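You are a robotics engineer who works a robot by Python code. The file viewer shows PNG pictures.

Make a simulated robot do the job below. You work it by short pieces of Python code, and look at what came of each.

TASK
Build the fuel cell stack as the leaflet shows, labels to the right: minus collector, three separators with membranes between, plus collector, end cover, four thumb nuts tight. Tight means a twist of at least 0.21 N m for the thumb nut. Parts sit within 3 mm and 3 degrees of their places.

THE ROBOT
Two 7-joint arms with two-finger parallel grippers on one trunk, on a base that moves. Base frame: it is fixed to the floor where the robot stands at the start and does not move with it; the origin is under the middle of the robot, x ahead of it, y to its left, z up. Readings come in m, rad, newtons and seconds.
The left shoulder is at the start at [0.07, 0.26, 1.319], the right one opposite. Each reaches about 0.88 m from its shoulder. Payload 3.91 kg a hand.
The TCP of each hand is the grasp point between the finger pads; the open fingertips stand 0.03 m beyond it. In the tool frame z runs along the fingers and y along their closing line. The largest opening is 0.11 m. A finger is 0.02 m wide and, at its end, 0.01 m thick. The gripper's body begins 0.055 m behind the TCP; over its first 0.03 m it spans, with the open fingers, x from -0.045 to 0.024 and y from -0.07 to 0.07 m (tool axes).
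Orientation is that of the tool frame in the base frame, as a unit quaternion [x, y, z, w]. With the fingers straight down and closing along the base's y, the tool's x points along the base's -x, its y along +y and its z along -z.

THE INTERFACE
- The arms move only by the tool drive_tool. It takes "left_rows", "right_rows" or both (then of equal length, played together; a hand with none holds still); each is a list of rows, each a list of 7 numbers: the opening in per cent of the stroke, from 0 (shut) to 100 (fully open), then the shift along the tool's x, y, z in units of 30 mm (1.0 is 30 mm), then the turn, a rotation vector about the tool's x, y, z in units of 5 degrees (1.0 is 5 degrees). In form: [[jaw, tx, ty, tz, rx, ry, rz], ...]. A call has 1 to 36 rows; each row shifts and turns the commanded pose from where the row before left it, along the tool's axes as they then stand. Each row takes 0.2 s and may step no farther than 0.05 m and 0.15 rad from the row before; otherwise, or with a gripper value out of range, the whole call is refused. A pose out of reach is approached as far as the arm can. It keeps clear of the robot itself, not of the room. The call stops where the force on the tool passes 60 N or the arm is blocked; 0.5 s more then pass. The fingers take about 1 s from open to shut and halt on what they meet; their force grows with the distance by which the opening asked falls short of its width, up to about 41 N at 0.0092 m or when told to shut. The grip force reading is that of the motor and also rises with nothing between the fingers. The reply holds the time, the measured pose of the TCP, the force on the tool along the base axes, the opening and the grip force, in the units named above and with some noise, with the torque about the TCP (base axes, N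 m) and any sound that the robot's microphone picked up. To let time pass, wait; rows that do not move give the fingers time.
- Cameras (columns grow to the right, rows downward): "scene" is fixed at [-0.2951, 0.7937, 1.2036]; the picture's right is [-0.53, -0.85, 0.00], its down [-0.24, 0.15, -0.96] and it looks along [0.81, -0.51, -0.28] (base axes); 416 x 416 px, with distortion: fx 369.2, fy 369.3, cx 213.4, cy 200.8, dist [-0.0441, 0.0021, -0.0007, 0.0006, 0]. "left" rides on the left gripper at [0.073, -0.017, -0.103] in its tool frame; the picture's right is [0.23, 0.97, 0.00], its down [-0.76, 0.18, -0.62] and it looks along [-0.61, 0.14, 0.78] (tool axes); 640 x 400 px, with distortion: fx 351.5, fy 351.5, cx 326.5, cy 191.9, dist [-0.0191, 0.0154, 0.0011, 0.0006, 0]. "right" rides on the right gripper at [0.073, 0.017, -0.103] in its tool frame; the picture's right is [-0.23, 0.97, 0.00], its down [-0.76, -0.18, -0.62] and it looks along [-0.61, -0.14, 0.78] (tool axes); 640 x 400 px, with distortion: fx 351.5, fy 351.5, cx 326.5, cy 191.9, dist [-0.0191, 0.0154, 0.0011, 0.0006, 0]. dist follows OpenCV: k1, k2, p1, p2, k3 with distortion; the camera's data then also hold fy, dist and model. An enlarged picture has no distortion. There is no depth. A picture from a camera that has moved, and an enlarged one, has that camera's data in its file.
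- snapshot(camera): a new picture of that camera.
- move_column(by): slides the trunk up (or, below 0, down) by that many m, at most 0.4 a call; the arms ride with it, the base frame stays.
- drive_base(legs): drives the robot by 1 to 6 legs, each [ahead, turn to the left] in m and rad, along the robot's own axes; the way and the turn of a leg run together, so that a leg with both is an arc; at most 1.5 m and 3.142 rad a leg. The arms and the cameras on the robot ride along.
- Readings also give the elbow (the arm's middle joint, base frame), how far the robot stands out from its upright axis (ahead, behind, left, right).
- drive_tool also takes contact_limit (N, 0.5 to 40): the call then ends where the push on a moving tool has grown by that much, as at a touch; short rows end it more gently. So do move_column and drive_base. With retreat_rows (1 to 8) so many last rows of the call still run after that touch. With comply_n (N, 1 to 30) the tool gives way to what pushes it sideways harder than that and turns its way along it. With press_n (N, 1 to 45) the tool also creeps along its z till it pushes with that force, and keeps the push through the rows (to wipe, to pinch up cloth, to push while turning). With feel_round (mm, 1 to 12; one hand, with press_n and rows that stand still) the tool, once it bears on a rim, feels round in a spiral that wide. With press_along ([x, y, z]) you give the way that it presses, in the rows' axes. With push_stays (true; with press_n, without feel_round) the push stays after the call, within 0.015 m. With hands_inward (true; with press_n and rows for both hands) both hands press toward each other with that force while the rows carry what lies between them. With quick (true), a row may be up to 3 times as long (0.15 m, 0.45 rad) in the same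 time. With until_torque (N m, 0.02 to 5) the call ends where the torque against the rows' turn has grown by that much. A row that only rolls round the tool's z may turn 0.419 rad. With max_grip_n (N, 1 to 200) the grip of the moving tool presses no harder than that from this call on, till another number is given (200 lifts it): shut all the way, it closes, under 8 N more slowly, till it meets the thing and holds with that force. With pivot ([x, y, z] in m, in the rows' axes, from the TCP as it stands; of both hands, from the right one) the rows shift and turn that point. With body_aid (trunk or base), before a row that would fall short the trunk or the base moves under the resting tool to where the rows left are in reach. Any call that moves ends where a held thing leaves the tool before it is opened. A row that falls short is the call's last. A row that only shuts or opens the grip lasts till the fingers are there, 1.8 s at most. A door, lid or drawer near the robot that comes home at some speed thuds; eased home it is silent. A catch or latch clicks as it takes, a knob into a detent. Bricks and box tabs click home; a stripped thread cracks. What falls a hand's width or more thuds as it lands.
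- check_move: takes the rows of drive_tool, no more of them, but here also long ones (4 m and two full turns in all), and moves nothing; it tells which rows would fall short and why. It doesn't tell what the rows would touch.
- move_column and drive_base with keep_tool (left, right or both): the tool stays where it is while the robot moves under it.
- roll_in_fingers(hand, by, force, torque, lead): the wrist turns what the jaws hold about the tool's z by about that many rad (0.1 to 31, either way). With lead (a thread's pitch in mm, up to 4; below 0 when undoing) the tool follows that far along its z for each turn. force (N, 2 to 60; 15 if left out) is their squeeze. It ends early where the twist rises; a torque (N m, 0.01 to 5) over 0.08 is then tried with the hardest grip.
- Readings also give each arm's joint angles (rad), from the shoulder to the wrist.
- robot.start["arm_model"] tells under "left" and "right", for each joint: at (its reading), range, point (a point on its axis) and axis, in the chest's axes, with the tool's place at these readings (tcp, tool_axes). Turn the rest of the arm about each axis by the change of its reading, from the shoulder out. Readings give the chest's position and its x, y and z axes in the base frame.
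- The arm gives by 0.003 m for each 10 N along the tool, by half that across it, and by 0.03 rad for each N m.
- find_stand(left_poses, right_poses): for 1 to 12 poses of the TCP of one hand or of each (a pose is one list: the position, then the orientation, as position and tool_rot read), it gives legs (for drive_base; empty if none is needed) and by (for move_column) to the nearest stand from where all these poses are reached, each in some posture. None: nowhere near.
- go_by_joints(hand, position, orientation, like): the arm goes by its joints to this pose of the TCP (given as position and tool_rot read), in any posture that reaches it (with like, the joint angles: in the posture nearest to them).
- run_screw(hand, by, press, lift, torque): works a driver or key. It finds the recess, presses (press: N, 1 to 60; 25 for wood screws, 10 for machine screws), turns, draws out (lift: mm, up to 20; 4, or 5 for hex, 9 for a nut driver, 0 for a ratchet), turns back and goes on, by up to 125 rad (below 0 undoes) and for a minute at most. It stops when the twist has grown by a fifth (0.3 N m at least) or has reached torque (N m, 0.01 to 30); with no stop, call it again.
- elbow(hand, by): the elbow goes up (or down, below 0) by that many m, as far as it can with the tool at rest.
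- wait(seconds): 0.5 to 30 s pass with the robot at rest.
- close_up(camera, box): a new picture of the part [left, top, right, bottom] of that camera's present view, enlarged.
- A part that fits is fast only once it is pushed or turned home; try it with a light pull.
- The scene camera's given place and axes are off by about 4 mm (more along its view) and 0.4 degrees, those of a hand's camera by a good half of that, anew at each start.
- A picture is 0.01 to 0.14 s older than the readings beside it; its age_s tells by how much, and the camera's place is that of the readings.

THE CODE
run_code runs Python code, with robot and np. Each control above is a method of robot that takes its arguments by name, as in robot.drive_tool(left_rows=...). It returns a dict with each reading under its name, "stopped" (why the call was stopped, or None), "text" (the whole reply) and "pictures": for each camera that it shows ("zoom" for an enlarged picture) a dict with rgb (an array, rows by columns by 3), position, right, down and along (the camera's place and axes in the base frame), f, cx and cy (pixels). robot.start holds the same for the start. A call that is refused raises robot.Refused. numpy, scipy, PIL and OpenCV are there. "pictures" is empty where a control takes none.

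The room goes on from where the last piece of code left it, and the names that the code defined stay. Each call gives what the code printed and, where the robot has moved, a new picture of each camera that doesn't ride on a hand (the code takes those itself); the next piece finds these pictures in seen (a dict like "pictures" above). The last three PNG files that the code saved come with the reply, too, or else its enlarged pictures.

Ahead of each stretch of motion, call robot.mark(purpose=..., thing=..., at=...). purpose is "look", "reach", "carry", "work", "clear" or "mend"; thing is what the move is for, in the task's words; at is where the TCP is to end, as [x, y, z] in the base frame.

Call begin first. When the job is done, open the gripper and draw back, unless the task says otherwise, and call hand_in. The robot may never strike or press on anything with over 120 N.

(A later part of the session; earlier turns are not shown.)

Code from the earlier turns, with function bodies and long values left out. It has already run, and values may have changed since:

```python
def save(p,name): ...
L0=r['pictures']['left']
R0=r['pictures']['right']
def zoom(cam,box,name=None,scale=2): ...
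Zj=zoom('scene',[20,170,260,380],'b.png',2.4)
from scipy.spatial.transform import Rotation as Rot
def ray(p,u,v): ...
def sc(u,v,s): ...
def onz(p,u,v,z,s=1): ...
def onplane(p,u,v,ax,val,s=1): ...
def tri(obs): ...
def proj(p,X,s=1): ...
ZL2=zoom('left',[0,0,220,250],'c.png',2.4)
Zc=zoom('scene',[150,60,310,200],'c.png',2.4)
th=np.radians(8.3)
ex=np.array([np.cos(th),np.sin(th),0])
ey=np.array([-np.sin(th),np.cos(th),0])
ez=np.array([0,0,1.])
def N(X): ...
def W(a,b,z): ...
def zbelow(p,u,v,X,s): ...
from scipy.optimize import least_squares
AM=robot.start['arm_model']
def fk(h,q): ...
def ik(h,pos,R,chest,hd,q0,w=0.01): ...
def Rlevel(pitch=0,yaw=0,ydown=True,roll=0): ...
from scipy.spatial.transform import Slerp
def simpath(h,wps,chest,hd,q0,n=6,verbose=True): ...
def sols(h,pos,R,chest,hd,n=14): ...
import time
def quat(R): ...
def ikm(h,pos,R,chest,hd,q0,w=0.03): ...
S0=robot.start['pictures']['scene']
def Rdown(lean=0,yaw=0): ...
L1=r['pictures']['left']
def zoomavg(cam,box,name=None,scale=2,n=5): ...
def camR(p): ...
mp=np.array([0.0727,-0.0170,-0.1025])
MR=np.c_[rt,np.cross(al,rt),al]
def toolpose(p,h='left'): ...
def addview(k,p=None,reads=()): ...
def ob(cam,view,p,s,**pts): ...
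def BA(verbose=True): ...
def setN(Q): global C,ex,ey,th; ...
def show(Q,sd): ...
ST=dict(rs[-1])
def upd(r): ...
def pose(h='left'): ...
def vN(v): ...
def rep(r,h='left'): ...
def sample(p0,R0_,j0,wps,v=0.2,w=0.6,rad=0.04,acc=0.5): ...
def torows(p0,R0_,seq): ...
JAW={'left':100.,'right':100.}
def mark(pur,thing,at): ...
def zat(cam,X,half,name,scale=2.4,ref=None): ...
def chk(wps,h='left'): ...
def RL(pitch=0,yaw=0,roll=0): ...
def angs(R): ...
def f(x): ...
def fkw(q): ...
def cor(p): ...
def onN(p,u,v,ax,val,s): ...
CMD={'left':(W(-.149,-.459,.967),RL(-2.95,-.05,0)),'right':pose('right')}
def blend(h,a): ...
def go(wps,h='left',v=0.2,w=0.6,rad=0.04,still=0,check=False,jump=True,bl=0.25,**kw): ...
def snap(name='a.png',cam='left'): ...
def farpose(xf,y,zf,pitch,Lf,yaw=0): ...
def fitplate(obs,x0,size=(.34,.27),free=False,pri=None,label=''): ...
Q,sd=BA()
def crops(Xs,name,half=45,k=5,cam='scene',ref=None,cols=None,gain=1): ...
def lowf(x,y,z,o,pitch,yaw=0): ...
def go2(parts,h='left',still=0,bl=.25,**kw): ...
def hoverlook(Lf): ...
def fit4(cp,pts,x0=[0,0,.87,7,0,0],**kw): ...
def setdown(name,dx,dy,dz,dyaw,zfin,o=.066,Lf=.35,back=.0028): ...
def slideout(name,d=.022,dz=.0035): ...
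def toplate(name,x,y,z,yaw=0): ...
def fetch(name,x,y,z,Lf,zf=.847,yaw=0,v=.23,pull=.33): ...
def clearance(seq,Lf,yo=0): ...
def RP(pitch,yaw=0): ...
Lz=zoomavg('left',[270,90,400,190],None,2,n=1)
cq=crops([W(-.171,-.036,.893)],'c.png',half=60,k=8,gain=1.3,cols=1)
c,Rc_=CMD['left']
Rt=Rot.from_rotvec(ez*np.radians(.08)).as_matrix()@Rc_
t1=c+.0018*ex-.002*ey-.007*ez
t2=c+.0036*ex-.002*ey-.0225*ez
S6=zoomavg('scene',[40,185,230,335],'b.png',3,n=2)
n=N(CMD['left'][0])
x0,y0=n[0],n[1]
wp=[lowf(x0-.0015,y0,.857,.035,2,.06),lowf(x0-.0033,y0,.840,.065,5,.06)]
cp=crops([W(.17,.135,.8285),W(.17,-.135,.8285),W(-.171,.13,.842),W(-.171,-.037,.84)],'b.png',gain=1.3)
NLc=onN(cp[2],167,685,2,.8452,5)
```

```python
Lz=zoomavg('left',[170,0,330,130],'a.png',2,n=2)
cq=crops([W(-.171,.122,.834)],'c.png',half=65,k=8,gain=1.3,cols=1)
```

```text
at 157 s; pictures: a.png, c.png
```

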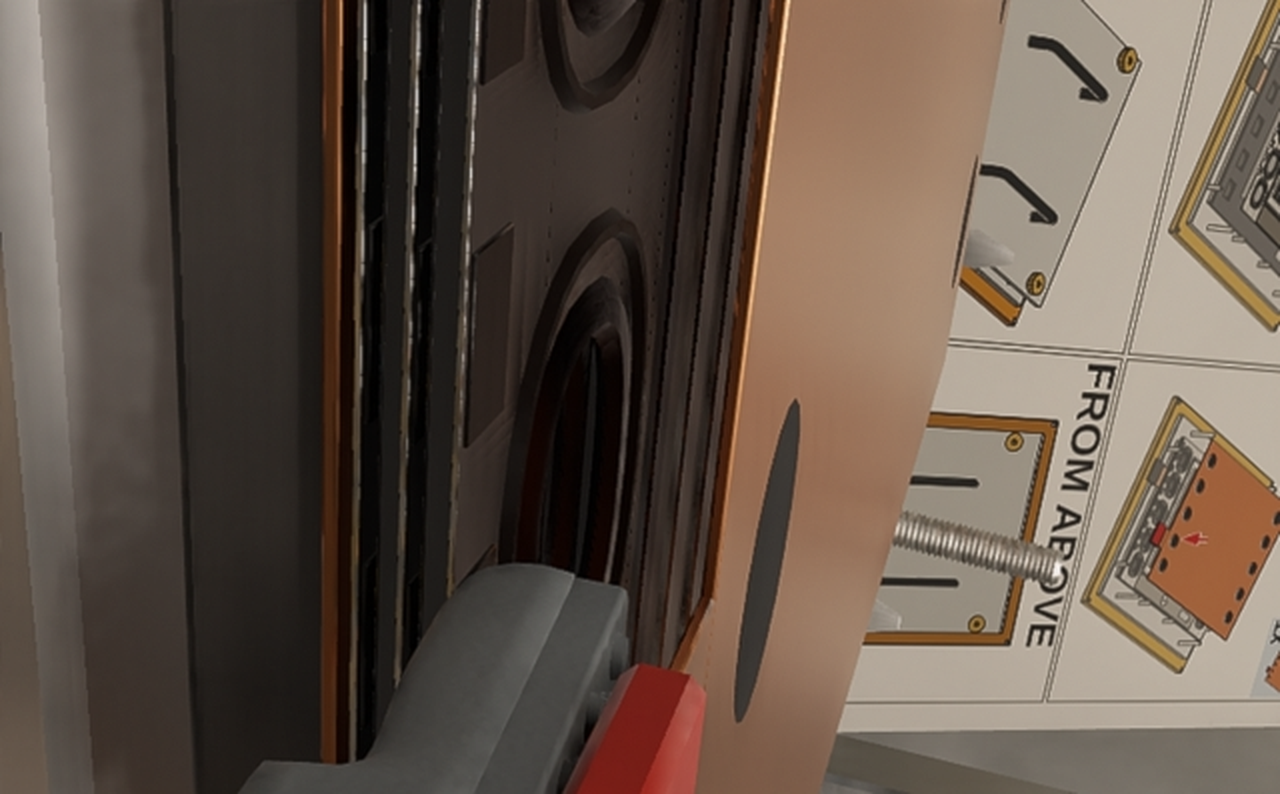

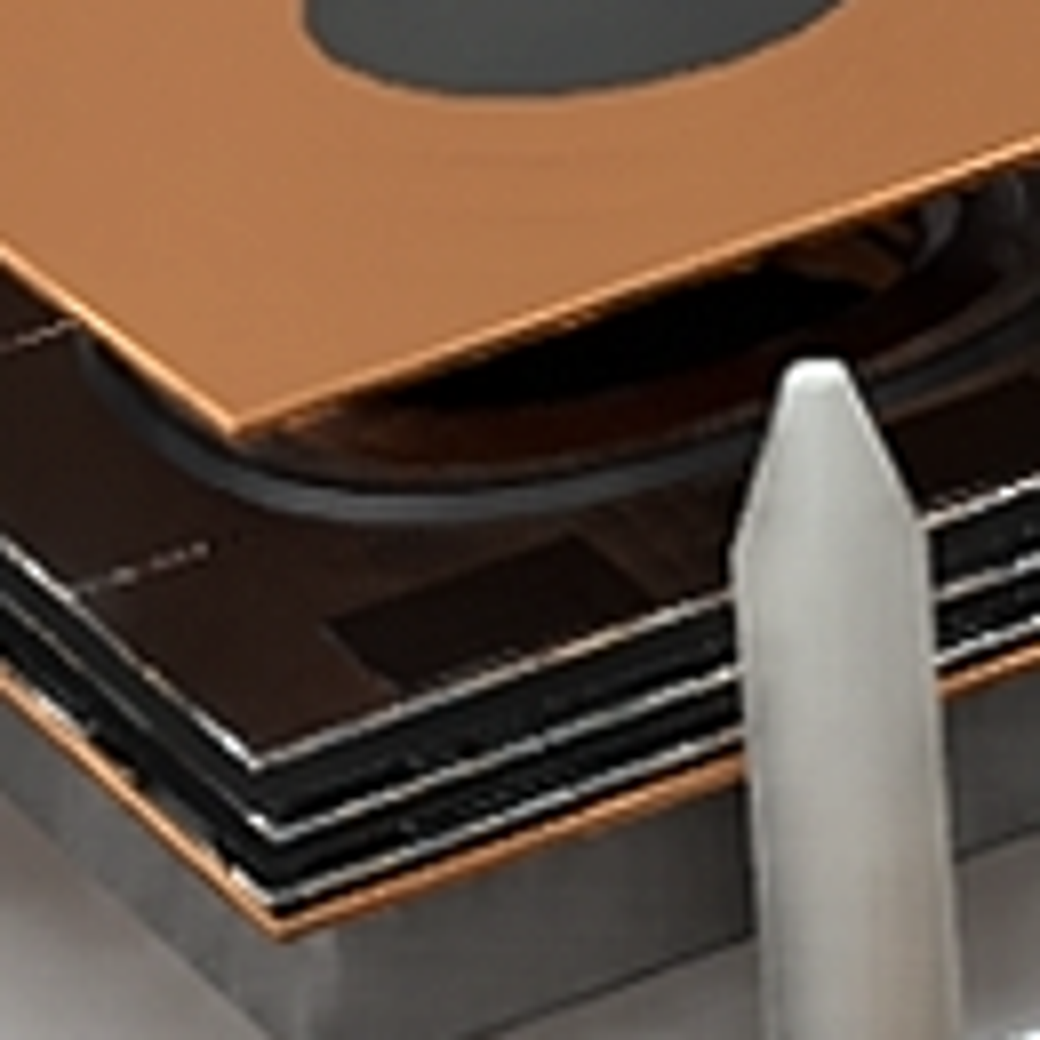

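```python
print('root',N(tri([(cor(cp[3]),713,615,5),(cor(Lz),711,601,2)])[0]),'tip',N(tri([(cor(cp[3]),728,683,5),(cor(Lz),624,589,2)])[0]))
print('FR',N(tri([(cor(cp[1]),665,235,5),(cor(Lz),946,358,2)])[0]))
for xx in (-.169,-.171,-.173):
    print(xx,'plus',onN(Lz,786,0,0,xx,2),onN(cq[0],234,425,0,xx,8),'sep',onN(Lz,475,0,0,xx,2),onN(cq[0],258,765,0,xx,8),'minus',onN(Lz,333,0,0,xx,2),onN(cq[0],286,927,0,xx,8))
print('pin',onN(cq[0],812,372,0,-.1752,8))
```

```text
root [-0.1702 -0.0412  0.8435] tip [-0.1715 -0.0414  0.8381]
FR [ 0.1687 -0.1326  0.8285]
-0.169 plus [-0.169  -0.0055  0.8433] [-0.169   0.1335  0.842 ] sep [-0.169  -0.0097  0.8261] [-0.169   0.1337  0.8261] minus [-0.169  -0.0117  0.8181] [-0.169   0.1331  0.8182]
-0.171 plus [-0.171  -0.0051  0.8437] [-0.171   0.1344  0.8432] sep [-0.171  -0.0093  0.8267] [-0.171   0.1346  0.8273] minus [-0.171  -0.0112  0.8188] [-0.171   0.1339  0.8194]
-0.173 plus [-0.173  -0.0047  0.844 ] [-0.173   0.1352  0.8444] sep [-0.173  -0.0088  0.8273] [-0.173   0.1354  0.8285] minus [-0.173  -0.0107  0.8196] [-0.173   0.1348  0.8207]
pin [-0.1752  0.1104  0.8389]
at 157 s; pictures: none, as the robot has not moved
```

```python
wp=[lowf(x0-.0033,y0,.831,.08,5,.06)+(.003,),lowf(x0-.009,y0,.8215,.096,5,.06)]
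r=go(wp,v=.012,w=.09,jump=False,still=2,bl=0)
L6=snap(); cp=crops([W(.17,.135,.8285),W(.05,.14,.83),W(-.171,.125,.828),W(-.171,-.037,.828)],'b.png',gain=1.3); S6=zoomavg('scene',[40,185,230,335],'c.png',3,n=2)
```

```text
t 159.9 stop None N [-0.2041 -0.0512  0.8708] pitch,yaw,roll [4.71 0.12 0.01] w 0.0965 g 0.1 F [ 0.1 -0.  -0.6] M [-0.03  0.   -0.02] q [ 0.38  0.91 -0.64  1.17  0.32 -0.01 -0.49]
    ['left_mean force: [0.09, -0.17, -0.06]', 'right_mean force: [0.08, 0.12, -0.09]', "left joints allow a turn about the tool's z of: [2.967, -6.283]"]
at 160 s; pictures: scene, a.png, b.png, c.png
```

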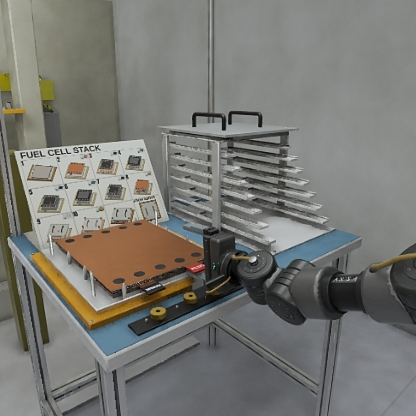

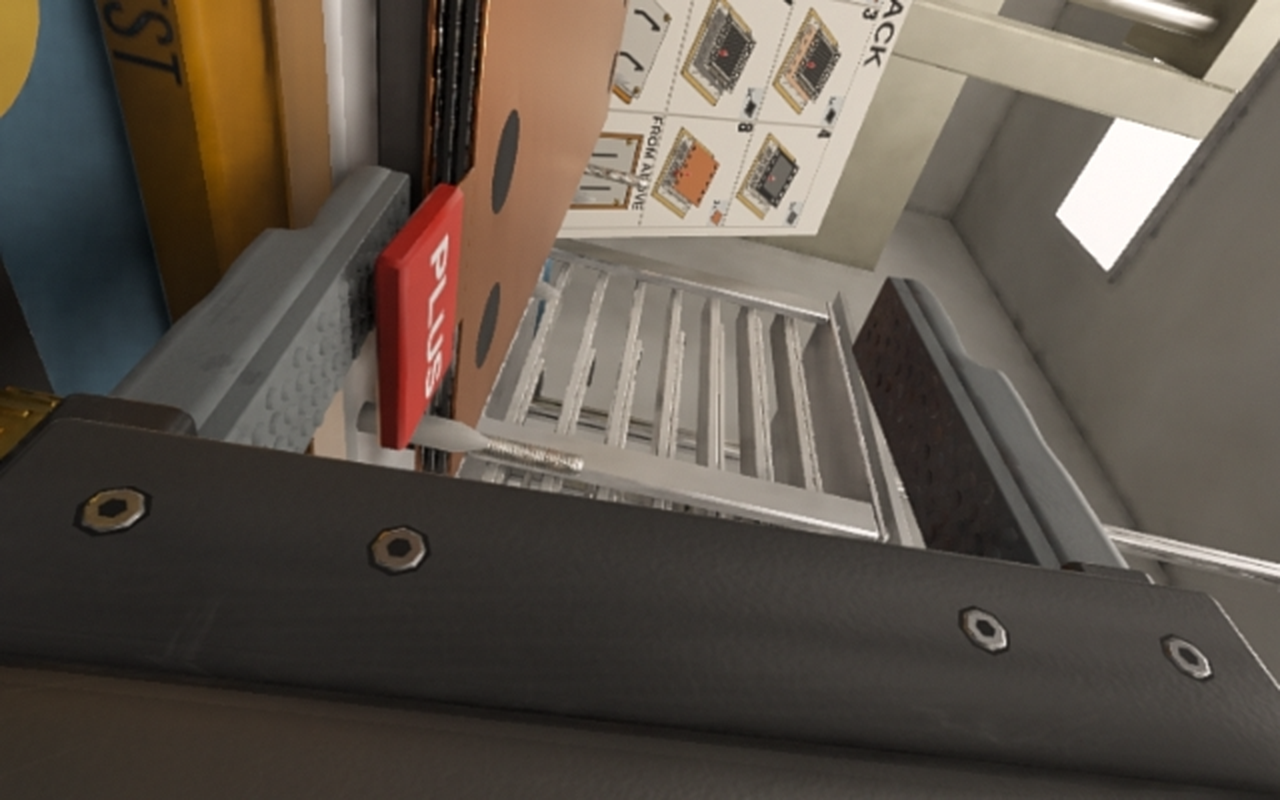

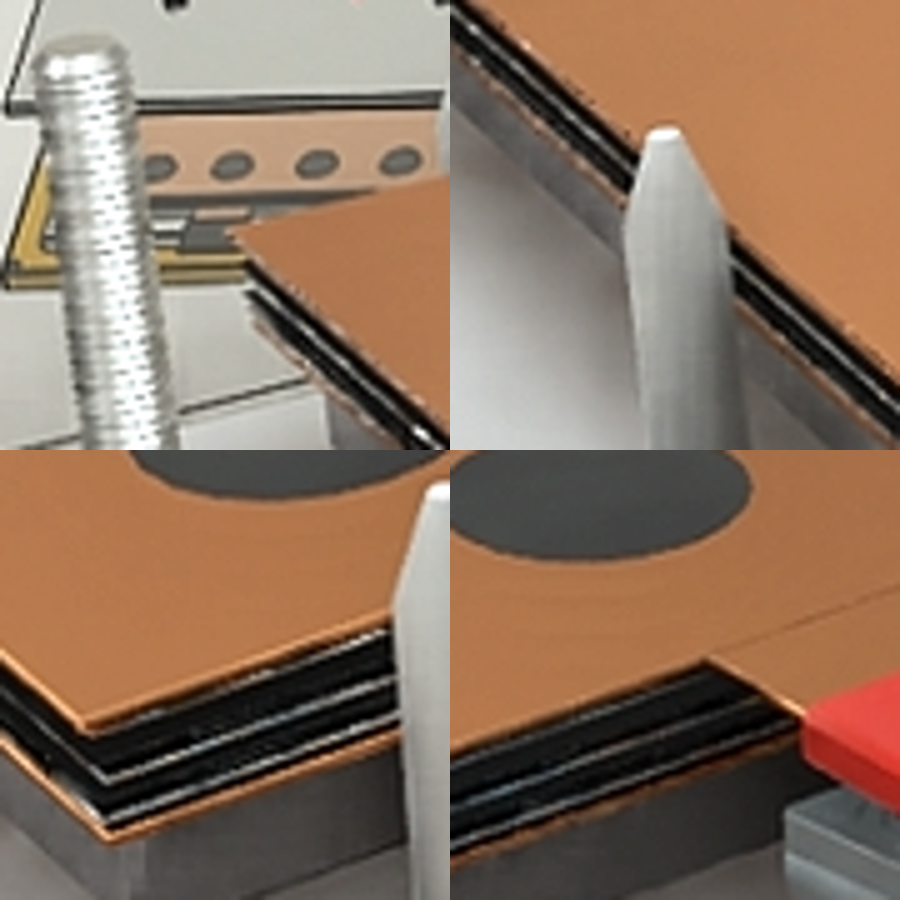

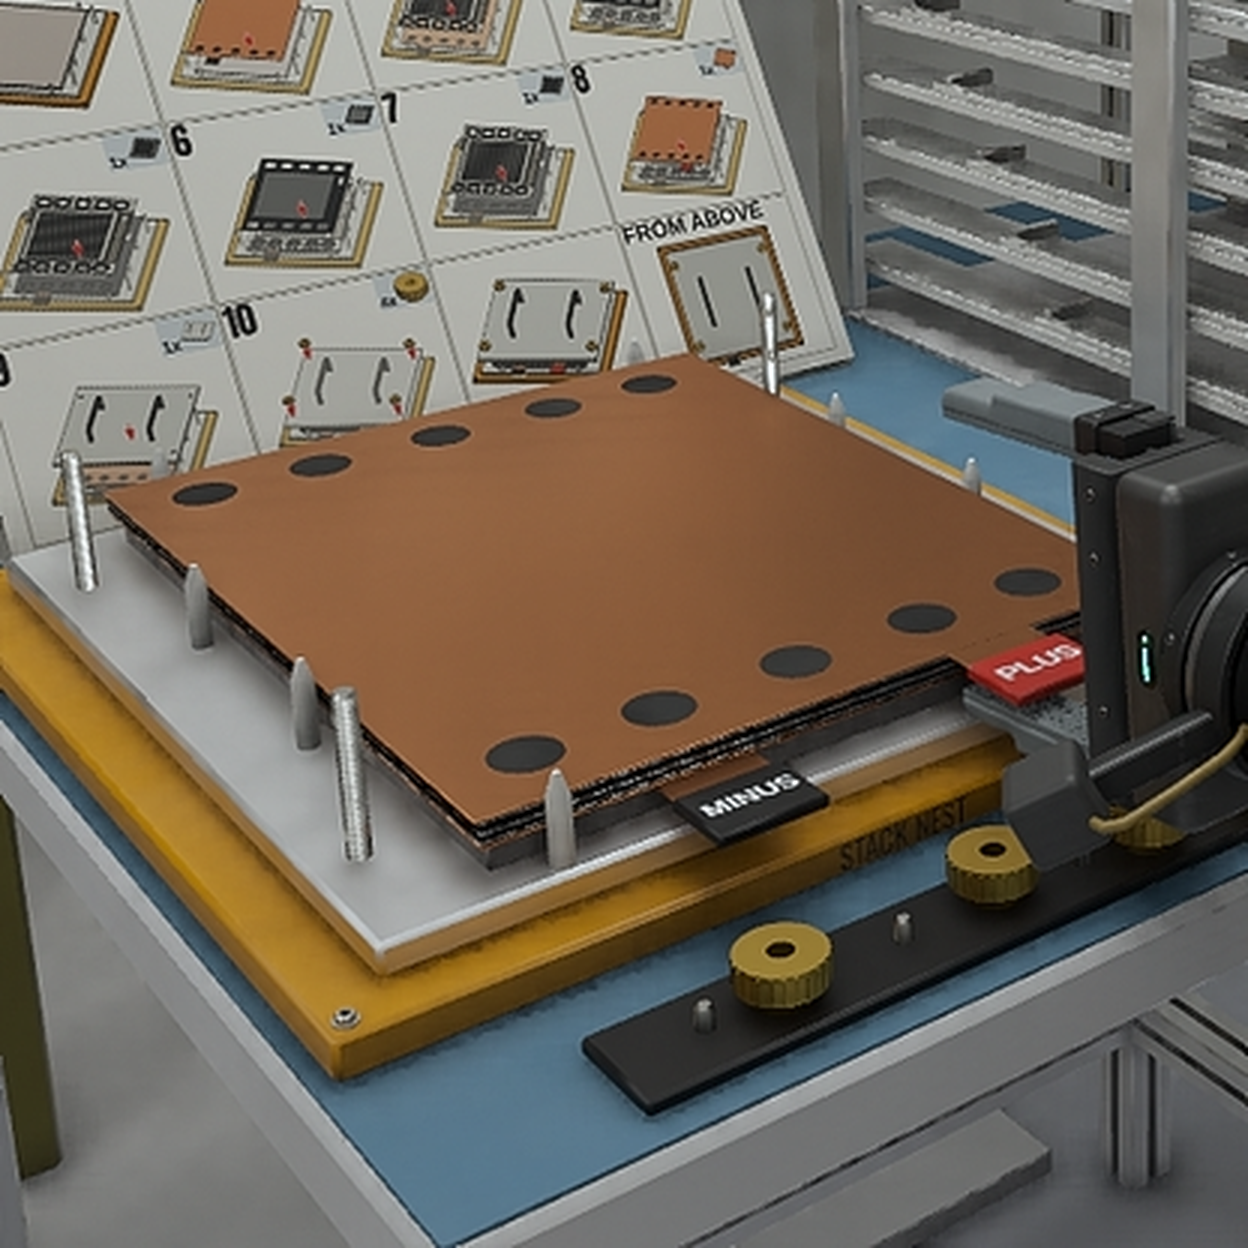

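```python
for yy in (0.05,.12,.18): print(yy,[np.round(onplane(cor(S0),u,v,1,yy),3) for u,v in ((377,130),(383,57),(415,200),(415,300),(415,400))])
for zz in (.2,.3): print([np.round(onz(cor(S0),u,v,zz),3) for u,v in ((303,415),(325,410),(349,415))])
print('legs',onN(S0,328,385,0,-.26,1),onN(Zj,375,950,0,-.26,2.4))
print('leaflet',[N(tri([(cor(S0),142,138,1),(cor(L6),817,235,2)])[0])])
for q in [(468,533),(927,489),(46,481),(428,521),(838,484)]: print('cover',onN(Zc,*q,2,1.0886,2.4))
for q in [(277,484),(460,502),(497,467),(685,484)]: print('handle feet',onN(Zc,*q,2,1.0886,2.4))
def ikl(h,pos,R,chest,hd,q0):
    Rc=Rot.from_euler('z',hd).as_matrix(); p=Rc.T@(np.array(pos)-chest); Rt=Rc.T@R
    rg=np.array(AM[h]['range']); q0=np.clip(q0,rg[:,0]+.031,rg[:,1]-.031)
    def f(q):
        a,b,_=fk(h,q); m=np.minimum(q-rg[:,0],rg[:,1]-q)
        return np.r_[(a-p)*5,Rot.from_matrix(b@Rt.T).as_rotvec(),.03*np.exp(-m/.25),0.002*(q-q0)]
    s=least_squares(f,q0,bounds=(rg[:,0]+.01,rg[:,1]-.01),max_nfev=30); q=s.x
    return q,np.linalg.norm(s.fun[:6]),np.minimum(q-rg[:,0],rg[:,1]-q).min(),(Rc@fk(h,q)[2].T).T+chest
t0=time.time()
for h,yy in (('left',-.39),('right',-.56)):
    for m,q,P in sols(h,W(.16,yy,1.14),Rdown(40),W(-.52,-.3,1.32),th-.25,n=12)[:6]: print(h,round(m,2),np.round(q,2),np.round(N(P[3]),2),np.round(N(P[4]),2))
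print(time.time()-t0)
```

```text
0.05 [array([0.212, 0.05 , 1.126]), array([0.218, 0.05 , 1.279]), array([0.103, 0.05 , 0.991]), array([0.067, 0.05 , 0.773]), array([0.023, 0.05 , 0.534])]
0.12 [array([0.165, 0.12 , 1.133]), array([0.17 , 0.12 , 1.271]), array([0.066, 0.12 , 1.011]), array([0.033, 0.12 , 0.814]), array([-0.006,  0.12 ,  0.597])]
0.18 [array([0.124, 0.18 , 1.139]), array([0.129, 0.18 , 1.265]), array([0.034, 0.18 , 1.028]), array([0.004, 0.18 , 0.848]), array([-0.032,  0.18 ,  0.651])]
[array([0.347, 0.046, 0.2  ]), array([ 0.322, -0.03 ,  0.2  ]), array([ 0.265, -0.08 ,  0.2  ])]
[array([0.284, 0.121, 0.3  ]), array([0.261, 0.052, 0.3  ]), array([0.21 , 0.007, 0.3  ])]
legs [-0.26   -0.5801  0.2279] [-0.26    0.1948  0.6993]
leaflet [array([ 0.3794, -0.265 ,  1.0483])]
cover [-0.0135 -0.3048  1.0886]
cover [-0.01   -0.6473  1.0886]
cover [ 0.3359 -0.3002  1.0886]
cover [ 0.0371 -0.325   1.0886]
cover [ 0.0407 -0.6336  1.0886]
handle feet [ 0.2388 -0.3897  1.0886]
handle feet [ 0.097  -0.3994  1.0886]
handle feet [ 0.2465 -0.564   1.0886]
handle feet [ 0.095  -0.5668  1.0886]
left 0.16 [ 0.91 -0.02 -0.63  1.55 -0.03 -1.84  0.84] [-0.09 -0.17  1.11] [ 0.01 -0.33  1.24]
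left 0.15 [ 0.89 -0.08 -0.46  1.53 -0.44 -1.85  1.09] [-0.1  -0.18  1.11] [ 0.03 -0.32  1.25]
left 0.15 [ 0.89 -0.08 -0.46  1.53 -0.45 -1.85  1.09] [-0.1  -0.18  1.11] [ 0.03 -0.32  1.25]
left 0.15 [ 0.89 -0.1  -0.41  1.52 -0.57 -1.86  1.16] [-0.1  -0.19  1.11] [ 0.03 -0.32  1.25]
left 0.03 [ 2.   -0.05 -2.24  1.45 -1.05 -0.18 -2.97] [-0.06 -0.19  1.46] [-0.   -0.39  1.35]
right 0.55 [ 1.8   0.24 -1.91  1.37 -0.9  -0.27  2.45] [-0.18 -0.72  1.4 ] [ 0.   -0.57  1.35]
right 0.25 [ 1.5   0.26 -1.3   1.29 -1.22 -0.58  2.14] [-0.17 -0.73  1.3 ] [ 0.01 -0.6   1.35]
right 0.21 [ 0.86 -0.19 -0.29  1.44  0.46 -1.62 -0.33] [-0.21 -0.57  1.1 ] [-0.02 -0.54  1.24]
right 0.21 [ 0.84 -0.19 -0.18  1.46 -0.03 -1.62  0.05] [-0.21 -0.57  1.1 ] [-0.02 -0.56  1.23]
right 0.2 [ 0.85 -0.2  -0.11  1.45 -0.31 -1.62  0.26] [-0.21 -0.57  1.1 ] [-0.02 -0.58  1.23]
right 0.03 [ 1.25  0.15 -0.72  1.22 -1.44 -0.97  1.86] [-0.17 -0.69  1.22] [ 0.02 -0.62  1.33]
1.0314741134643555
at 160 s; pictures: none, as the robot has not moved
```

```python
print('cabinet',onN(L1,1200,250,2,0,2),onN(L1,1122,385,2,0,2),onN(L0,617,37,2,0,1),onN(L0,545,162,2,0,1))
def RH(h,lean,splay,yaw=0):
    s=-1 if h=='left' else 1
    return Rot.from_rotvec(ez*np.radians(yaw)).as_matrix()@Rot.from_rotvec(s*ex*np.radians(splay)).as_matrix()@Rdown(lean)
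print(vN(RH('left',40,40)[:,2]))
seed={'left':np.array([1.3,.4,-1.5,1.5,-.3,-.3,-1.8]),'right':np.array([1.3,.4,-1.5,1.5,-.3,-.3,1.8])}
KEY=[(.16,-.475,1.135),(.05,-.1,1.165),(0,0,.895)]
def evals(x,y,hd,cz,lean,splay,pr=False):
    mm=9;ee=0
    for h,s in (('left',1),('right',-1)):
        q=seed[h]
        for k in KEY:
            q,e,m,P=ikl(h,W(k[0],k[1]+s*.085,k[2]),RH(h,lean,splay),W(x,y,cz),th+hd,q); mm=min(mm,m);ee=max(ee,e)
            if pr: print(h,k,np.round(q,2),round(e,3),round(m,2),np.round(N(P[3]),2),np.round(N(P[4]),2))
    return mm,ee
res=[]
t0=time.time()
for x in (-.46,-.52):
  for y in (-.22,-.28):
    for lean in (25,40,55):
      for splay in (20,35,50):
        res.append((*evals(x,y,0,1.32,lean,splay),x,y,lean,splay))
res.sort(key=lambda a:-a[0])
for a in res[:12]: print(np.round(a,3))
print(time.time()-t0)
a=res[0]; evals(a[2],a[3],0,1.32,a[4],a[5],True)
```

```text
cabinet [0.1007 1.0048 0.    ] [0.4646 1.0242 0.    ] [0.0977 0.9919 0.    ] [0.6383 0.989  0.    ]
[ 0.6428 -0.4924 -0.5868]
[ 0.01   0.418 -0.46  -0.22  25.    20.   ]
[ 0.01   0.583 -0.46  -0.22  25.    35.   ]
[ 0.01   0.736 -0.46  -0.22  25.    50.   ]
[ 0.01   0.369 -0.46  -0.22  40.    20.   ]
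[ 0.01   0.533 -0.46  -0.22  40.    35.   ]
[ 0.01   0.706 -0.46  -0.22  40.    50.   ]
[ 0.01   0.317 -0.46  -0.22  55.    20.   ]
[ 0.01   0.251 -0.46  -0.22  55.    35.   ]
[ 0.01   0.332 -0.46  -0.22  55.    50.   ]
[ 0.01   0.527 -0.46  -0.28  25.    20.   ]
[ 0.01  0.69 -0.46 -0.28 25.   35.  ]
[ 0.01   0.835 -0.46  -0.28  25.    50.   ]
6.538935422897339
left (0.16, -0.475, 1.135) [ 2.01 -0.36 -2.25  1.18 -0.6   0.19 -2.87] 0.003 0.04 [-0.07 -0.12  1.45] [ 0.03 -0.31  1.35]
left (0.05, -0.1, 1.165) [ 2.39  0.49 -2.51  2.27 -0.53 -0.2  -2.99] 0.114 0.01 [-0.14  0.2   1.55] [-0.06  0.04  1.4 ]
left (0, 0, 0.895) [ 1.66  0.49 -2.56  2.17 -0.67 -0.88 -2.99] 0.418 0.01 [-0.05  0.2   1.33] [-0.07  0.05  1.15]
right (0.16, -0.475, 1.135) [ 1.85  0.94 -1.88  1.7  -0.92  0.08  2.45] 0.0 0.54 [-0.15 -0.77  1.38] [ 0.04 -0.64  1.36]
right (0.05, -0.1, 1.165) [ 1.51  0.18 -1.22  1.79 -1.46 -0.34  2.99] 0.238 0.01 [-0.01 -0.52  1.31] [ 0.01 -0.3   1.39]
right (0, 0, 0.895) [ 0.59 -0.1  -1.02  1.52 -0.92 -1.29  2.11] 0.0 0.3 [-0.17 -0.42  1.02] [-0.05 -0.22  1.07]
at 160 s; pictures: none, as the robot has not moved
```

```python
FL=np.diag([-1.,-1,1])
seed={'left':np.array([1.5,.4,-1.8,1.5,-.6,-.3,.6]),'right':np.array([1.5,.4,-1.8,1.5,-.6,-.3,-.6])}
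KEY=[(.16,-.475,1.135),(.08,-.3,1.155),(.02,-.09,1.15),(0,0,1.05),(0,0,.895)]
def evals(x,y,hd,cz,lean,splay,pr=False):
    mm=9;ee=0
    for h,s in (('left',1),('right',-1)):
        q=seed[h]
        for k in KEY:
            q,e,m,P=ikl(h,W(k[0],k[1]+s*.085,k[2]),RH(h,lean,splay)@FL,W(x,y,cz),th+hd,q); mm=min(mm,m);ee=max(ee,e)
            if pr: print(h,k,np.round(q,2),round(e,3),round(m,2),np.round(N(P[3]),2),np.round(N(P[4]),2))
    return mm,ee
res=[]
t0=time.time()
for x in (-.46,-.52):
  for y in (-.24,-.30):
   for cz in (1.3,1.4):
    for lean in (25,40,55):
      for splay in (10,25,40):
        res.append((*evals(x,y,0,cz,lean,splay),x,y,cz,lean,splay))
res.sort(key=lambda a:-a[0]+a[1])
for a in res[:16]: print(np.round(a,3))
print(time.time()-t0)
a=res[0]; evals(a[2],a[3],0,*a[4:],True)
```

```text
[ 0.347  0.    -0.52  -0.24   1.4   40.    40.   ]
[ 0.337  0.    -0.52  -0.24   1.3   25.    40.   ]
[ 0.327  0.    -0.52  -0.24   1.4   25.    40.   ]
[ 0.283  0.    -0.46  -0.3    1.4   25.    40.   ]
[ 0.276  0.    -0.46  -0.24   1.4   25.    40.   ]
[ 0.273  0.    -0.52  -0.3    1.3   25.    40.   ]
[ 0.262  0.    -0.52  -0.24   1.3   40.    40.   ]
[ 0.262  0.    -0.52  -0.24   1.4   55.    40.   ]
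[ 0.243  0.001 -0.52  -0.24   1.4   40.    25.   ]
[ 0.242  0.001 -0.46  -0.3    1.3   25.    40.   ]
[ 0.24   0.001 -0.52  -0.3    1.3   40.    40.   ]
[ 0.225  0.001 -0.46  -0.24   1.4   25.    25.   ]
[ 0.219  0.001 -0.52  -0.3    1.4   25.    40.   ]
[ 0.218  0.001 -0.46  -0.3    1.4   40.    40.   ]
[ 0.215  0.001 -0.52  -0.24   1.4   55.    25.   ]
[ 0.207  0.001 -0.46  -0.24   1.3   25.    40.   ]
22.400452613830566
left (0.16, -0.475, 1.135) [ 1.32 -0.04 -1.52  1.17 -0.54 -0.59 -0.55] 0.0 0.36 [-0.09 -0.03  1.31] [ 0.02 -0.23  1.29]
left (0.08, -0.3, 1.155) [ 1.36  0.47 -1.57  1.89 -0.63 -0.73 -0.34] 0.0 0.62 [-0.11  0.16  1.33] [-0.04 -0.06  1.31]
left (0.02, -0.09, 1.15) [ 1.14  1.08 -1.37  2.17 -0.53 -0.48 -0.64] 0.0 0.35 [-0.26  0.34  1.32] [-0.12  0.15  1.3 ]
left (0, 0, 1.05) [ 0.82  1.22 -1.38  1.97 -0.19 -0.23 -1.01] 0.0 0.54 [-0.33  0.37  1.3 ] [-0.16  0.23  1.2 ]
left (0, 0, 0.895) [ 0.58  0.98 -1.4   1.55  0.05 -0.04 -1.22] 0.0 0.96 [-0.32  0.32  1.21] [-0.17  0.22  1.05]
right (0.16, -0.475, 1.135) [ 1.34  0.97 -1.59  1.55 -0.42 -0.01 -0.8 ] 0.0 0.97 [-0.22 -0.79  1.34] [-0.01 -0.69  1.29]
right (0.08, -0.3, 1.155) [ 1.31  0.78 -1.52  1.98 -0.56 -0.56 -0.52] 0.0 0.53 [-0.17 -0.75  1.33] [-0.06 -0.54  1.31]
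right (0.02, -0.09, 1.15) [ 1.41  0.22 -1.66  1.93 -0.78 -0.93 -0.03] 0.0 0.59 [-0.08 -0.55  1.34] [-0.08 -0.32  1.32]
right (0, 0, 1.05) [ 0.99  0.04 -1.56  1.63 -0.29 -1.05 -0.76] 0.0 0.45 [-0.13 -0.49  1.19] [-0.11 -0.25  1.18]
right (0, 0, 0.895) [ 0.7  -0.03 -1.63  1.19  0.18 -0.7  -1.21] 0.0 0.37 [-0.21 -0.46  1.11] [-0.15 -0.25  1.02]
at 160 s; pictures: none, as the robot has not moved
```

```python
LEAN,SPL=33,38
def RG(h,yaw=0): return RH(h,LEAN,SPL,yaw)@FL
STAND=W(-.52,-.245,1.38)
ch=np.array(ST['chest position']); Rc=np.array(ST['chest axes']).T; hd0=np.arctan2(Rc[1,0],Rc[0,0]); print(ch,hd0,N(ch),ST['robot x, y, heading'])
Rrel=Rot.from_euler('z',hd0-th).as_matrix()
def here(p,R): return ch+Rrel@(p-STAND),Rrel@R
HP={'left':W(.162,-.39,1.135),'right':W(.162,-.56,1.135)}
PRE={h:(HP[h]-RG(h)[:,2]*.085+.03*ez,RG(h)) for h in HP}
def fkh(h,q): a,b,P=fk(h,q); return Rc@a+ch,Rot.from_matrix(Rc@b).as_matrix()
def ease(n,acc=3):
    t=np.arange(n)+.5; sp=np.minimum(1,np.minimum(t,n-t)/acc); return np.cumsum(sp)/sp.sum()
CMD['right']=pose('right')
n=27
qR=np.array(ST['right_joint angles']); pt,Rt=here(*PRE['right']); qg,e,m,P=ikl('right',pt,Rt,ch,hd0,seed['right']); print(qg,e,m)
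p0,R0_=CMD['right']; key=[R0_]+[fkh('right',qR+(qg-qR)*s)[1] for s in (.25,.5,.75)]+[Rt]; sl=Slerp(np.linspace(0,1,5),Rot.from_matrix(key))
seqR=[(p0+(pt-p0)*s,sl(min(s,1)).as_matrix(),100-62*s) for s in ease(n)]
c,Rc_=CMD['left']; cb=c-.055*ex+.002*ez; pt,Rt=here(*PRE['left']); print(N(pt),N(seqR[-1][0]))
for v in np.arange(.14,.3,.002):
    seqL=sample(cb,Rc_,JAW['left'],[(W(-.33,-.13,.96),Slerp([0,1],Rot.from_matrix([Rc_,Rt]))(.1).as_matrix(),80,.08),(pt,Rt,38)],v=v)
    if len(seqL)==n: break
rl=torows(c,Rc_,[(cb,Rc_,87)]+seqL); rr=torows(p0,R0_,[(p0,R0_,100)]+seqR); print(v,max(np.linalg.norm(a[4:])*np.radians(5) for a in rr))
ex_={h:[here(W(k[0],k[1]+s*.085,k[2])-RG(h)[:,2]*.012,RG(h))+(38,) for k in KEY] for h,s in (('left',1),('right',-1))}
print(robot.check_move(left_rows=rl+torows(*seqL[-1][:2],ex_['left']),right_rows=rr+torows(*seqR[-1][:2],ex_['right']))['text'])
def drive_end(legs,x,y,h):
    for d,a in legs:
        k=d*np.sinc(a/2/np.pi); x+=k*np.cos(h+a/2); y+=k*np.sin(h+a/2); h+=a
    return np.array([x,y,h])
s=least_squares(lambda u:drive_end([[.17,u[0]],[u[1],0],[.17,u[2]]],ch[0],ch[1],hd0)-np.r_[STAND[:2],th],[1,.2,-.9]); LEGS=[[.17,s.x[0]],[s.x[1],0],[.17,s.x[2]]]; print(LEGS)
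```

```text
[-0.304  -0.1758  1.2088] 0.005799934963979348 [-0.9426 -0.5575  1.2088] [-0.3045, -0.1769, 0.009]
[ 1.6995  1.0968 -1.7035  1.6629 -0.7013  0.1844 -0.6963] 1.0587384959677962e-05 0.7648065769053947
[-0.3273 -0.7466  1.05  ] [-0.3634 -1.0019  1.05  ]
0.15400000000000003 0.13644866182823648
every row is in reach
[[0.17, np.float64(1.081835892574874)], [np.float64(0.21666830200961468), 0], [0.17, np.float64(-0.9413667045265407)]]
at 160 s; pictures: scene
```

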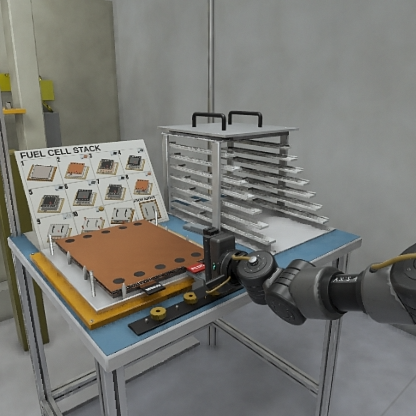

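```python
mark('clear','plus collector',cb)
r=go([(cb,Rc_,JAW['left'])],v=.08,bl=0)
mark('reach','end cover',PRE['left'][0])
r=robot.drive_tool(left_rows=torows(cb,Rc_,seqL),right_rows=torows(p0,R0_,seqR)); rep(r); rep(r,'right'); assert not r['stopped']
JAW.update(left=38,right=38)
r=robot.move_column(by=1.38-r['chest position'][2]); rep(r); rep(r,'right'); print(r['chest position'],r['stands out'],N(r['left_elbow']),N(r['right_elbow']))
```

```text
t 161.6 stop None N [-0.2589 -0.0515  0.8708] pitch,yaw,roll [ 4.9   0.16 -0.15] w 0.0965 g 0.1 F [-0.2  0.7  0.1] M [ 0.02 -0.02  0.02] q [ 0.18  1.01 -0.6   1.39  0.43 -0.1  -0.47]
    ["left joints allow a turn about the tool's z of: [2.793, -6.283]"]
t 167.5 stop None N [-0.3264 -0.7477  1.0519] pitch,yaw,roll [ 41.14 -51.54  34.73] w 0.0435 g 0.1 F [-0.2 -0.3 -0.6] M [ 0.01 -0.   -0.03] q [ 1.34  0.05 -1.07  1.44 -1.15 -0.67 -0.4 ]
    ["left joints allow a turn about the tool's z of: [3.491, -3.491]", "right joints allow a turn about the tool's z of: [3.665, -2.443]"]
t 167.5 stop None N [-0.3636 -1.0017  1.0491] pitch,yaw,roll [ 41.36  35.19 144.9 ] w 0.0419 g 0.2 F [-0.2 -0.3  0.5] M [-0.01  0.01  0.01] q [ 1.95  1.06 -2.11  1.68 -0.48  0.23 -0.6 ]
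    ["left joints allow a turn about the tool's z of: [3.491, -3.491]", "right joints allow a turn about the tool's z of: [3.665, -2.443]"]
t 170.2 stop None N [-0.3258 -0.749   1.2215] pitch,yaw,roll [ 41.15 -51.48  34.66] w 0.0435 g 0.1 F [-0.  -0.2  0.1] M [-0.01 -0.01 -0.01] q [ 1.35  0.05 -1.08  1.44 -1.14 -0.66 -0.39]
t 170.2 stop None N [-0.3639 -1.0021  1.22  ] pitch,yaw,roll [ 41.34  35.44 145.03] w 0.0419 g 0.0 F [ 0.5 -0.5 -0.6] M [ 0.03 -0.   -0.04] q [ 1.96  1.06 -2.13  1.68 -0.47  0.23 -0.6 ]
[-0.3041, -0.1773, 1.3784] [0.663, 0.284, 0.331, 0.655] [-0.4668 -0.3665  1.3089] [-0.7593 -1.166   1.4399]
at 170 s; pictures: scene
```

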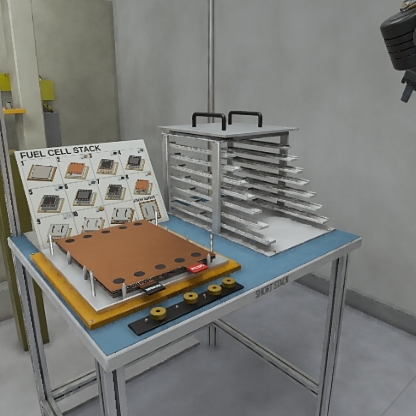

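```python
r=robot.drive_base(legs=[[float(a),float(b)] for a,b in LEGS]); rep(r); rep(r,'right'); print(N(r['chest position']),r['robot x, y, heading'],th,N(r['left_elbow']),N(r['right_elbow']))
L10=snap(); addview(10,L10,[r]); R10=snap('b.png','right'); r10=r
S10=zoomavg('scene',[150,20,310,180],'c.png',3,n=2)
```

```text
t 177.5 stop None N [ 0.1163 -0.3491  1.2224] pitch,yaw,roll [ 41.38 -43.53  34.75] w 0.0435 g 0.0 F [ 1.  -0.6  0.2] M [0.01 0.01 0.01] q [ 1.35  0.05 -1.08  1.44 -1.14 -0.66 -0.39]
t 177.5 stop None N [ 0.1138 -0.6055  1.2209] pitch,yaw,roll [ 41.33  43.17 144.82] w 0.0419 g 0.0 F [-0.3  0.   0.8] M [ 0.03 -0.   -0.01] q [ 1.96  1.06 -2.12  1.69 -0.48  0.23 -0.6 ]
[-0.5206 -0.2457  1.3793] [0.0703, 0.1953, 0.143] 0.14626912301231254 [-0.0766  0.0085  1.3102] [-0.2559 -0.8217  1.4437]
at 178 s; pictures: scene, a.png, b.png, c.png
```

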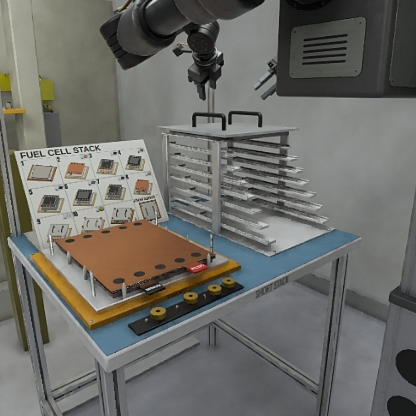

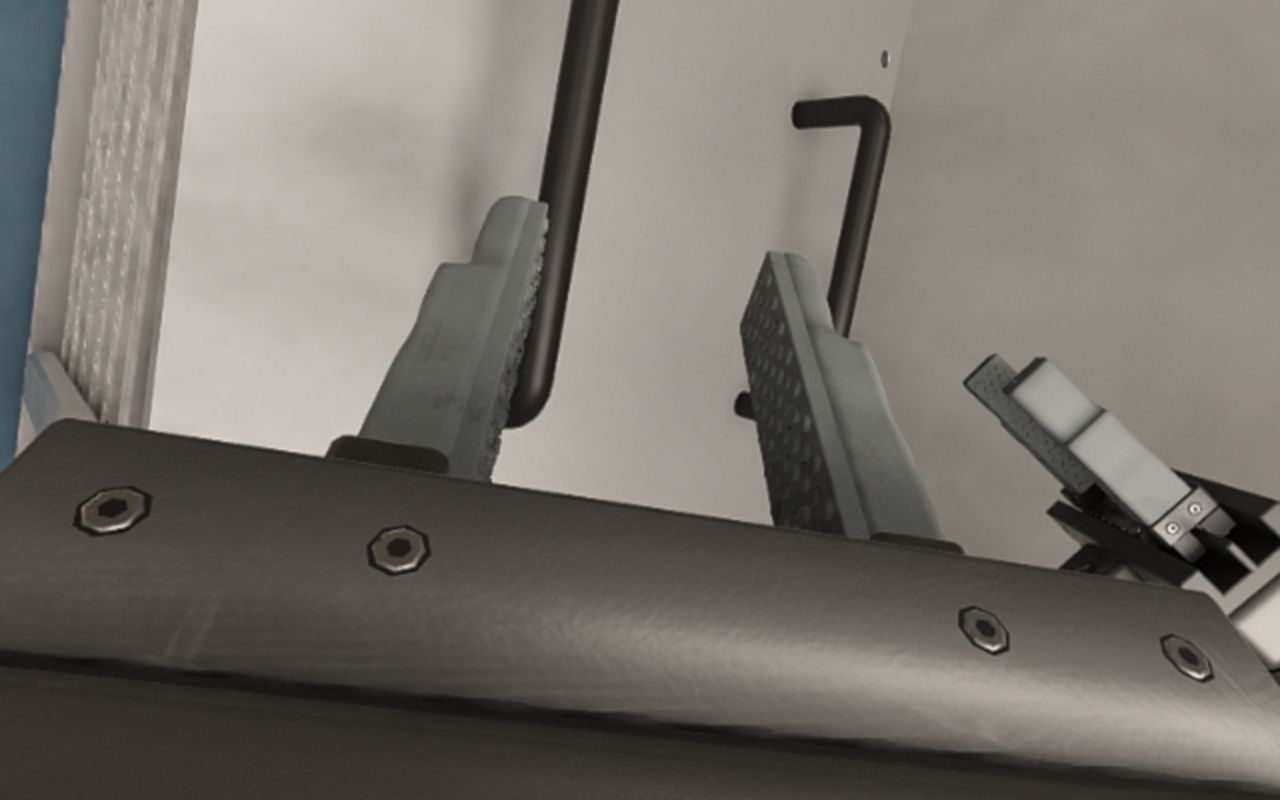

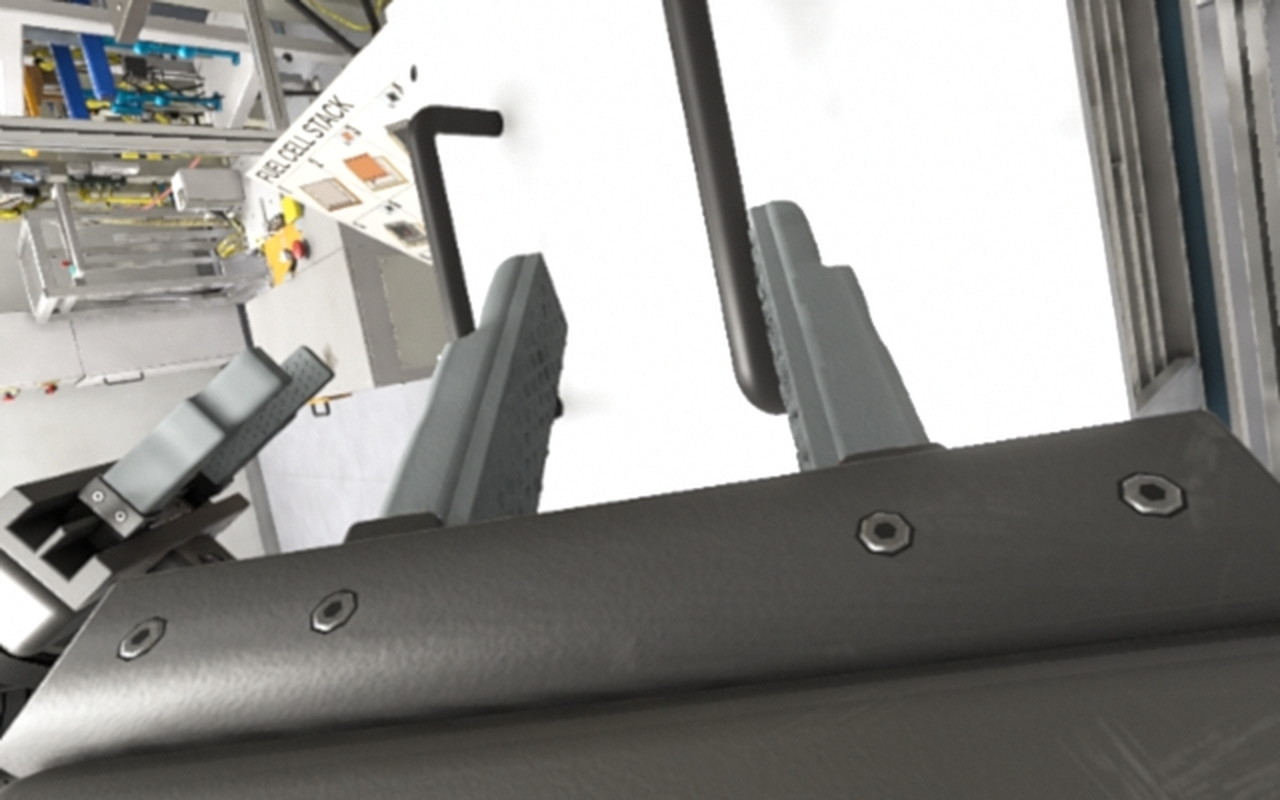

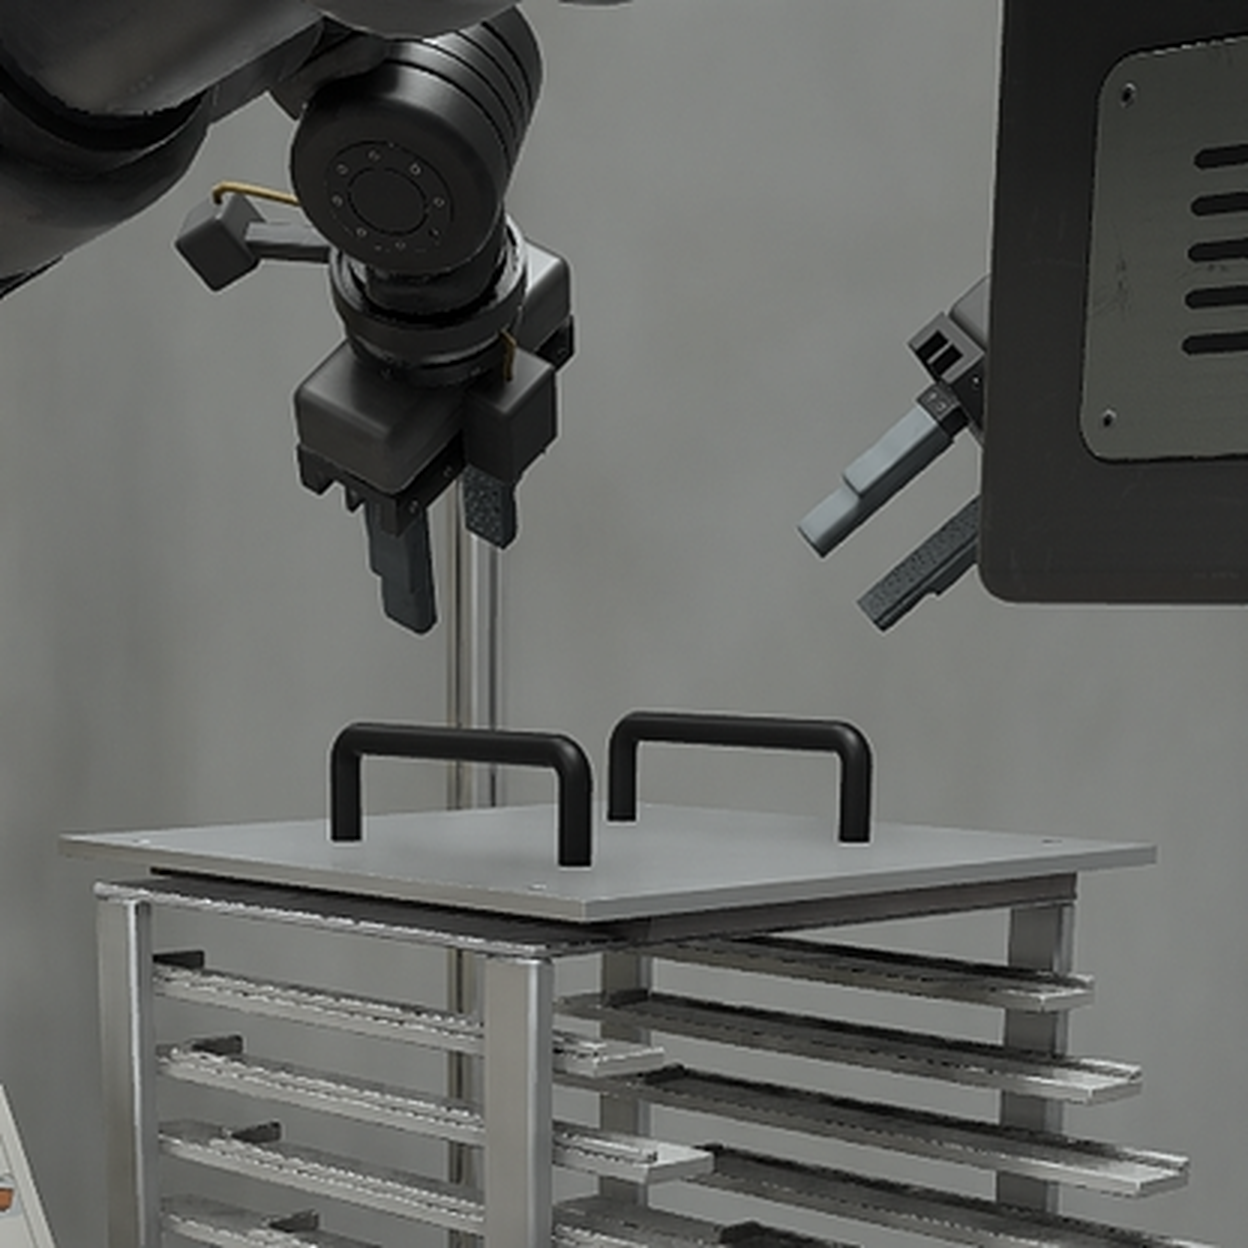

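```python
Sy=np.diag([1,-1,1]); MRr=Sy@MR@np.diag([-1,1,1]); mpr=Sy@mp
t_=Q['tool']; ho=.0419/2+.0009
TP=[((t_[0],t_[1],t_[3]),R10,(1152,494),2),((t_[0],t_[2],t_[3]),R10,(885,533),2),((t_[0],-t_[2],t_[3]),R10,(334,611),2),((t_[0],-t_[1],t_[3]),R10,(142,639),2),
    ((t_[4],-ho,t_[6]),R10,(540,253),2),((-t_[4],-ho,t_[6]),R10,(568,325),2),((t_[4],ho,t_[6]),R10,(749,208),2),
    ((t_[4],-t_[5],t_[6]),R0,(196,142),1),((-t_[4],-t_[5],t_[6]),R0,(214,177),1),((t_[4],t_[5],t_[6]),R0,(462,85),1),((-t_[4],t_[5],t_[6]),R0,(461,128),1)]
def corR(p,d=None):
    d=DRm if d is None else d; q=dict(p); t,Rt=toolpose(p,'right'); q['position']=t+Rt@(mpr+d[:3]); q['right'],q['down'],q['along']=(Rt@Rot.from_rotvec(d[3:]).as_matrix()@MRr).T; return q
def f(d):
    o=[]
    for X,p,uv,s in TP: t,Rt=toolpose(p,'right'); o.append((proj(corR(p,d),t+Rt@np.array(X),s)-uv)/s/.7)
    return np.concatenate(o+[d/np.array([.003]*3+[.004]*3)])
s=least_squares(f,np.zeros(6),x_scale=1e-3); DRm=s.x; print(DRm,np.round(s.fun,1))
def covpts(u):
    cx,cy,yaw,z,a,b,hy,hx,hz=u[:9]; Rz=Rot.from_euler('z',yaw,degrees=True).as_matrix(); D={}
    for k,(i,j) in dict(FL=(1,1),FR=(1,-1),NL=(-1,1),NR=(-1,-1)).items():
        D['c'+k]=(i*a,j*b,0); D['h'+k]=(i*.13,j*.156,0); D['f'+k]=(i*hx,j*hy,0); D['b'+k]=(i*hx,j*hy,hz)
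    return {k:W(*(np.array([cx,cy,z])+Rz@np.array(v))) for k,v in D.items()}
cL,cR_,cS,cZ=cor(L10),corR(R10),cor(S10),cor(ZL2)
PO=[(cZ,2.4,'cNL',(97,503)),(cZ,2.4,'hNL',(116,680)),(cL,2,'hFR',(885,59)),(cL,2,'fFR',(799,115)),(cL,2,'fNR',(741,404)),(cR_,2,'hFL',(414,73)),(cR_,2,'fFL',(496,124))]+[(cS,3,k,v) for k,v in dict(cNL=(583,901),cNR=(1157,846),cFL=(59,838),hNL=(537,887),hNR=(1052,841),hFL=(140,843),fFL=(346,840),fNL=(575,864),fFR=(622,820),fNR=(854,841)).items()]
LO=[(cL,2,'L',(594,0)),(cL,2,'L',(568,180)),(cL,2,'R',(872,160)),(cL,2,'R',(845,300)),(cR_,2,'L',(425,160)),(cR_,2,'L',(455,300)),(cR_,2,'R',(686,0)),(cR_,2,'R',(722,200)),(cS,3,'L',(450,746)),(cS,3,'R',(740,731))]
def f(u):
    D=covpts(u); o=[(proj(p,D[k],s)-uv)/(p['f']*s)*np.linalg.norm(D[k]-p['position'])*1e3 for p,s,k,uv in PO]
    for p,s,k,uv in LO:
        oo,d=ray(p,*sc(*uv,s)); n_=np.cross(d,D['bF'+k]-D['bN'+k]); o.append([(oo-D['bN'+k])@n_/np.linalg.norm(n_)*1e3])
    return np.concatenate(o)
s=least_squares(f,[.162,-.475,0,1.0886,.175,.171,.085,.075,.046],x_scale=[1e-3,1e-3,.1]+[1e-3]*6); COV=s.x; print(COV,np.round(s.fun,1))
```

```text
[-0.0004 -0.0001 -0.0007  0.0009 -0.0006 -0.0009] [ 0.1 -0.  -0.1 -0.2  0.   0.4 -0.1  0.1  1.  -1.1  0.8  1.3 -0.3 -0.6
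 -0.4 -0.5  0.7 -0.  -1.2 -0.1 -0.   0.7 -0.1 -0.  -0.2  0.2 -0.1 -0.2]
[ 0.1633 -0.474   0.932   1.0889  0.1747  0.173   0.0856  0.0751  0.0458] [-0.1  0.8  0.   0.  -1.   0.1 -0.5  0.   0.3 -0.4 -0.1  0.   0.4 -0.5
  0.6 -0.1 -0.  -0.3 -0.7 -0.8 -0.   0.3 -0.1 -0.2  2.3 -0.9 -0.1  0.1
 -0.2  0.6  0.1  0.1  0.4  0.1 -0.2  1.1  0.7  1.5  0.4  0.1  0.3 -0.5
 -1.5 -0.6]
at 178 s; pictures: none, as the robot has not moved
```

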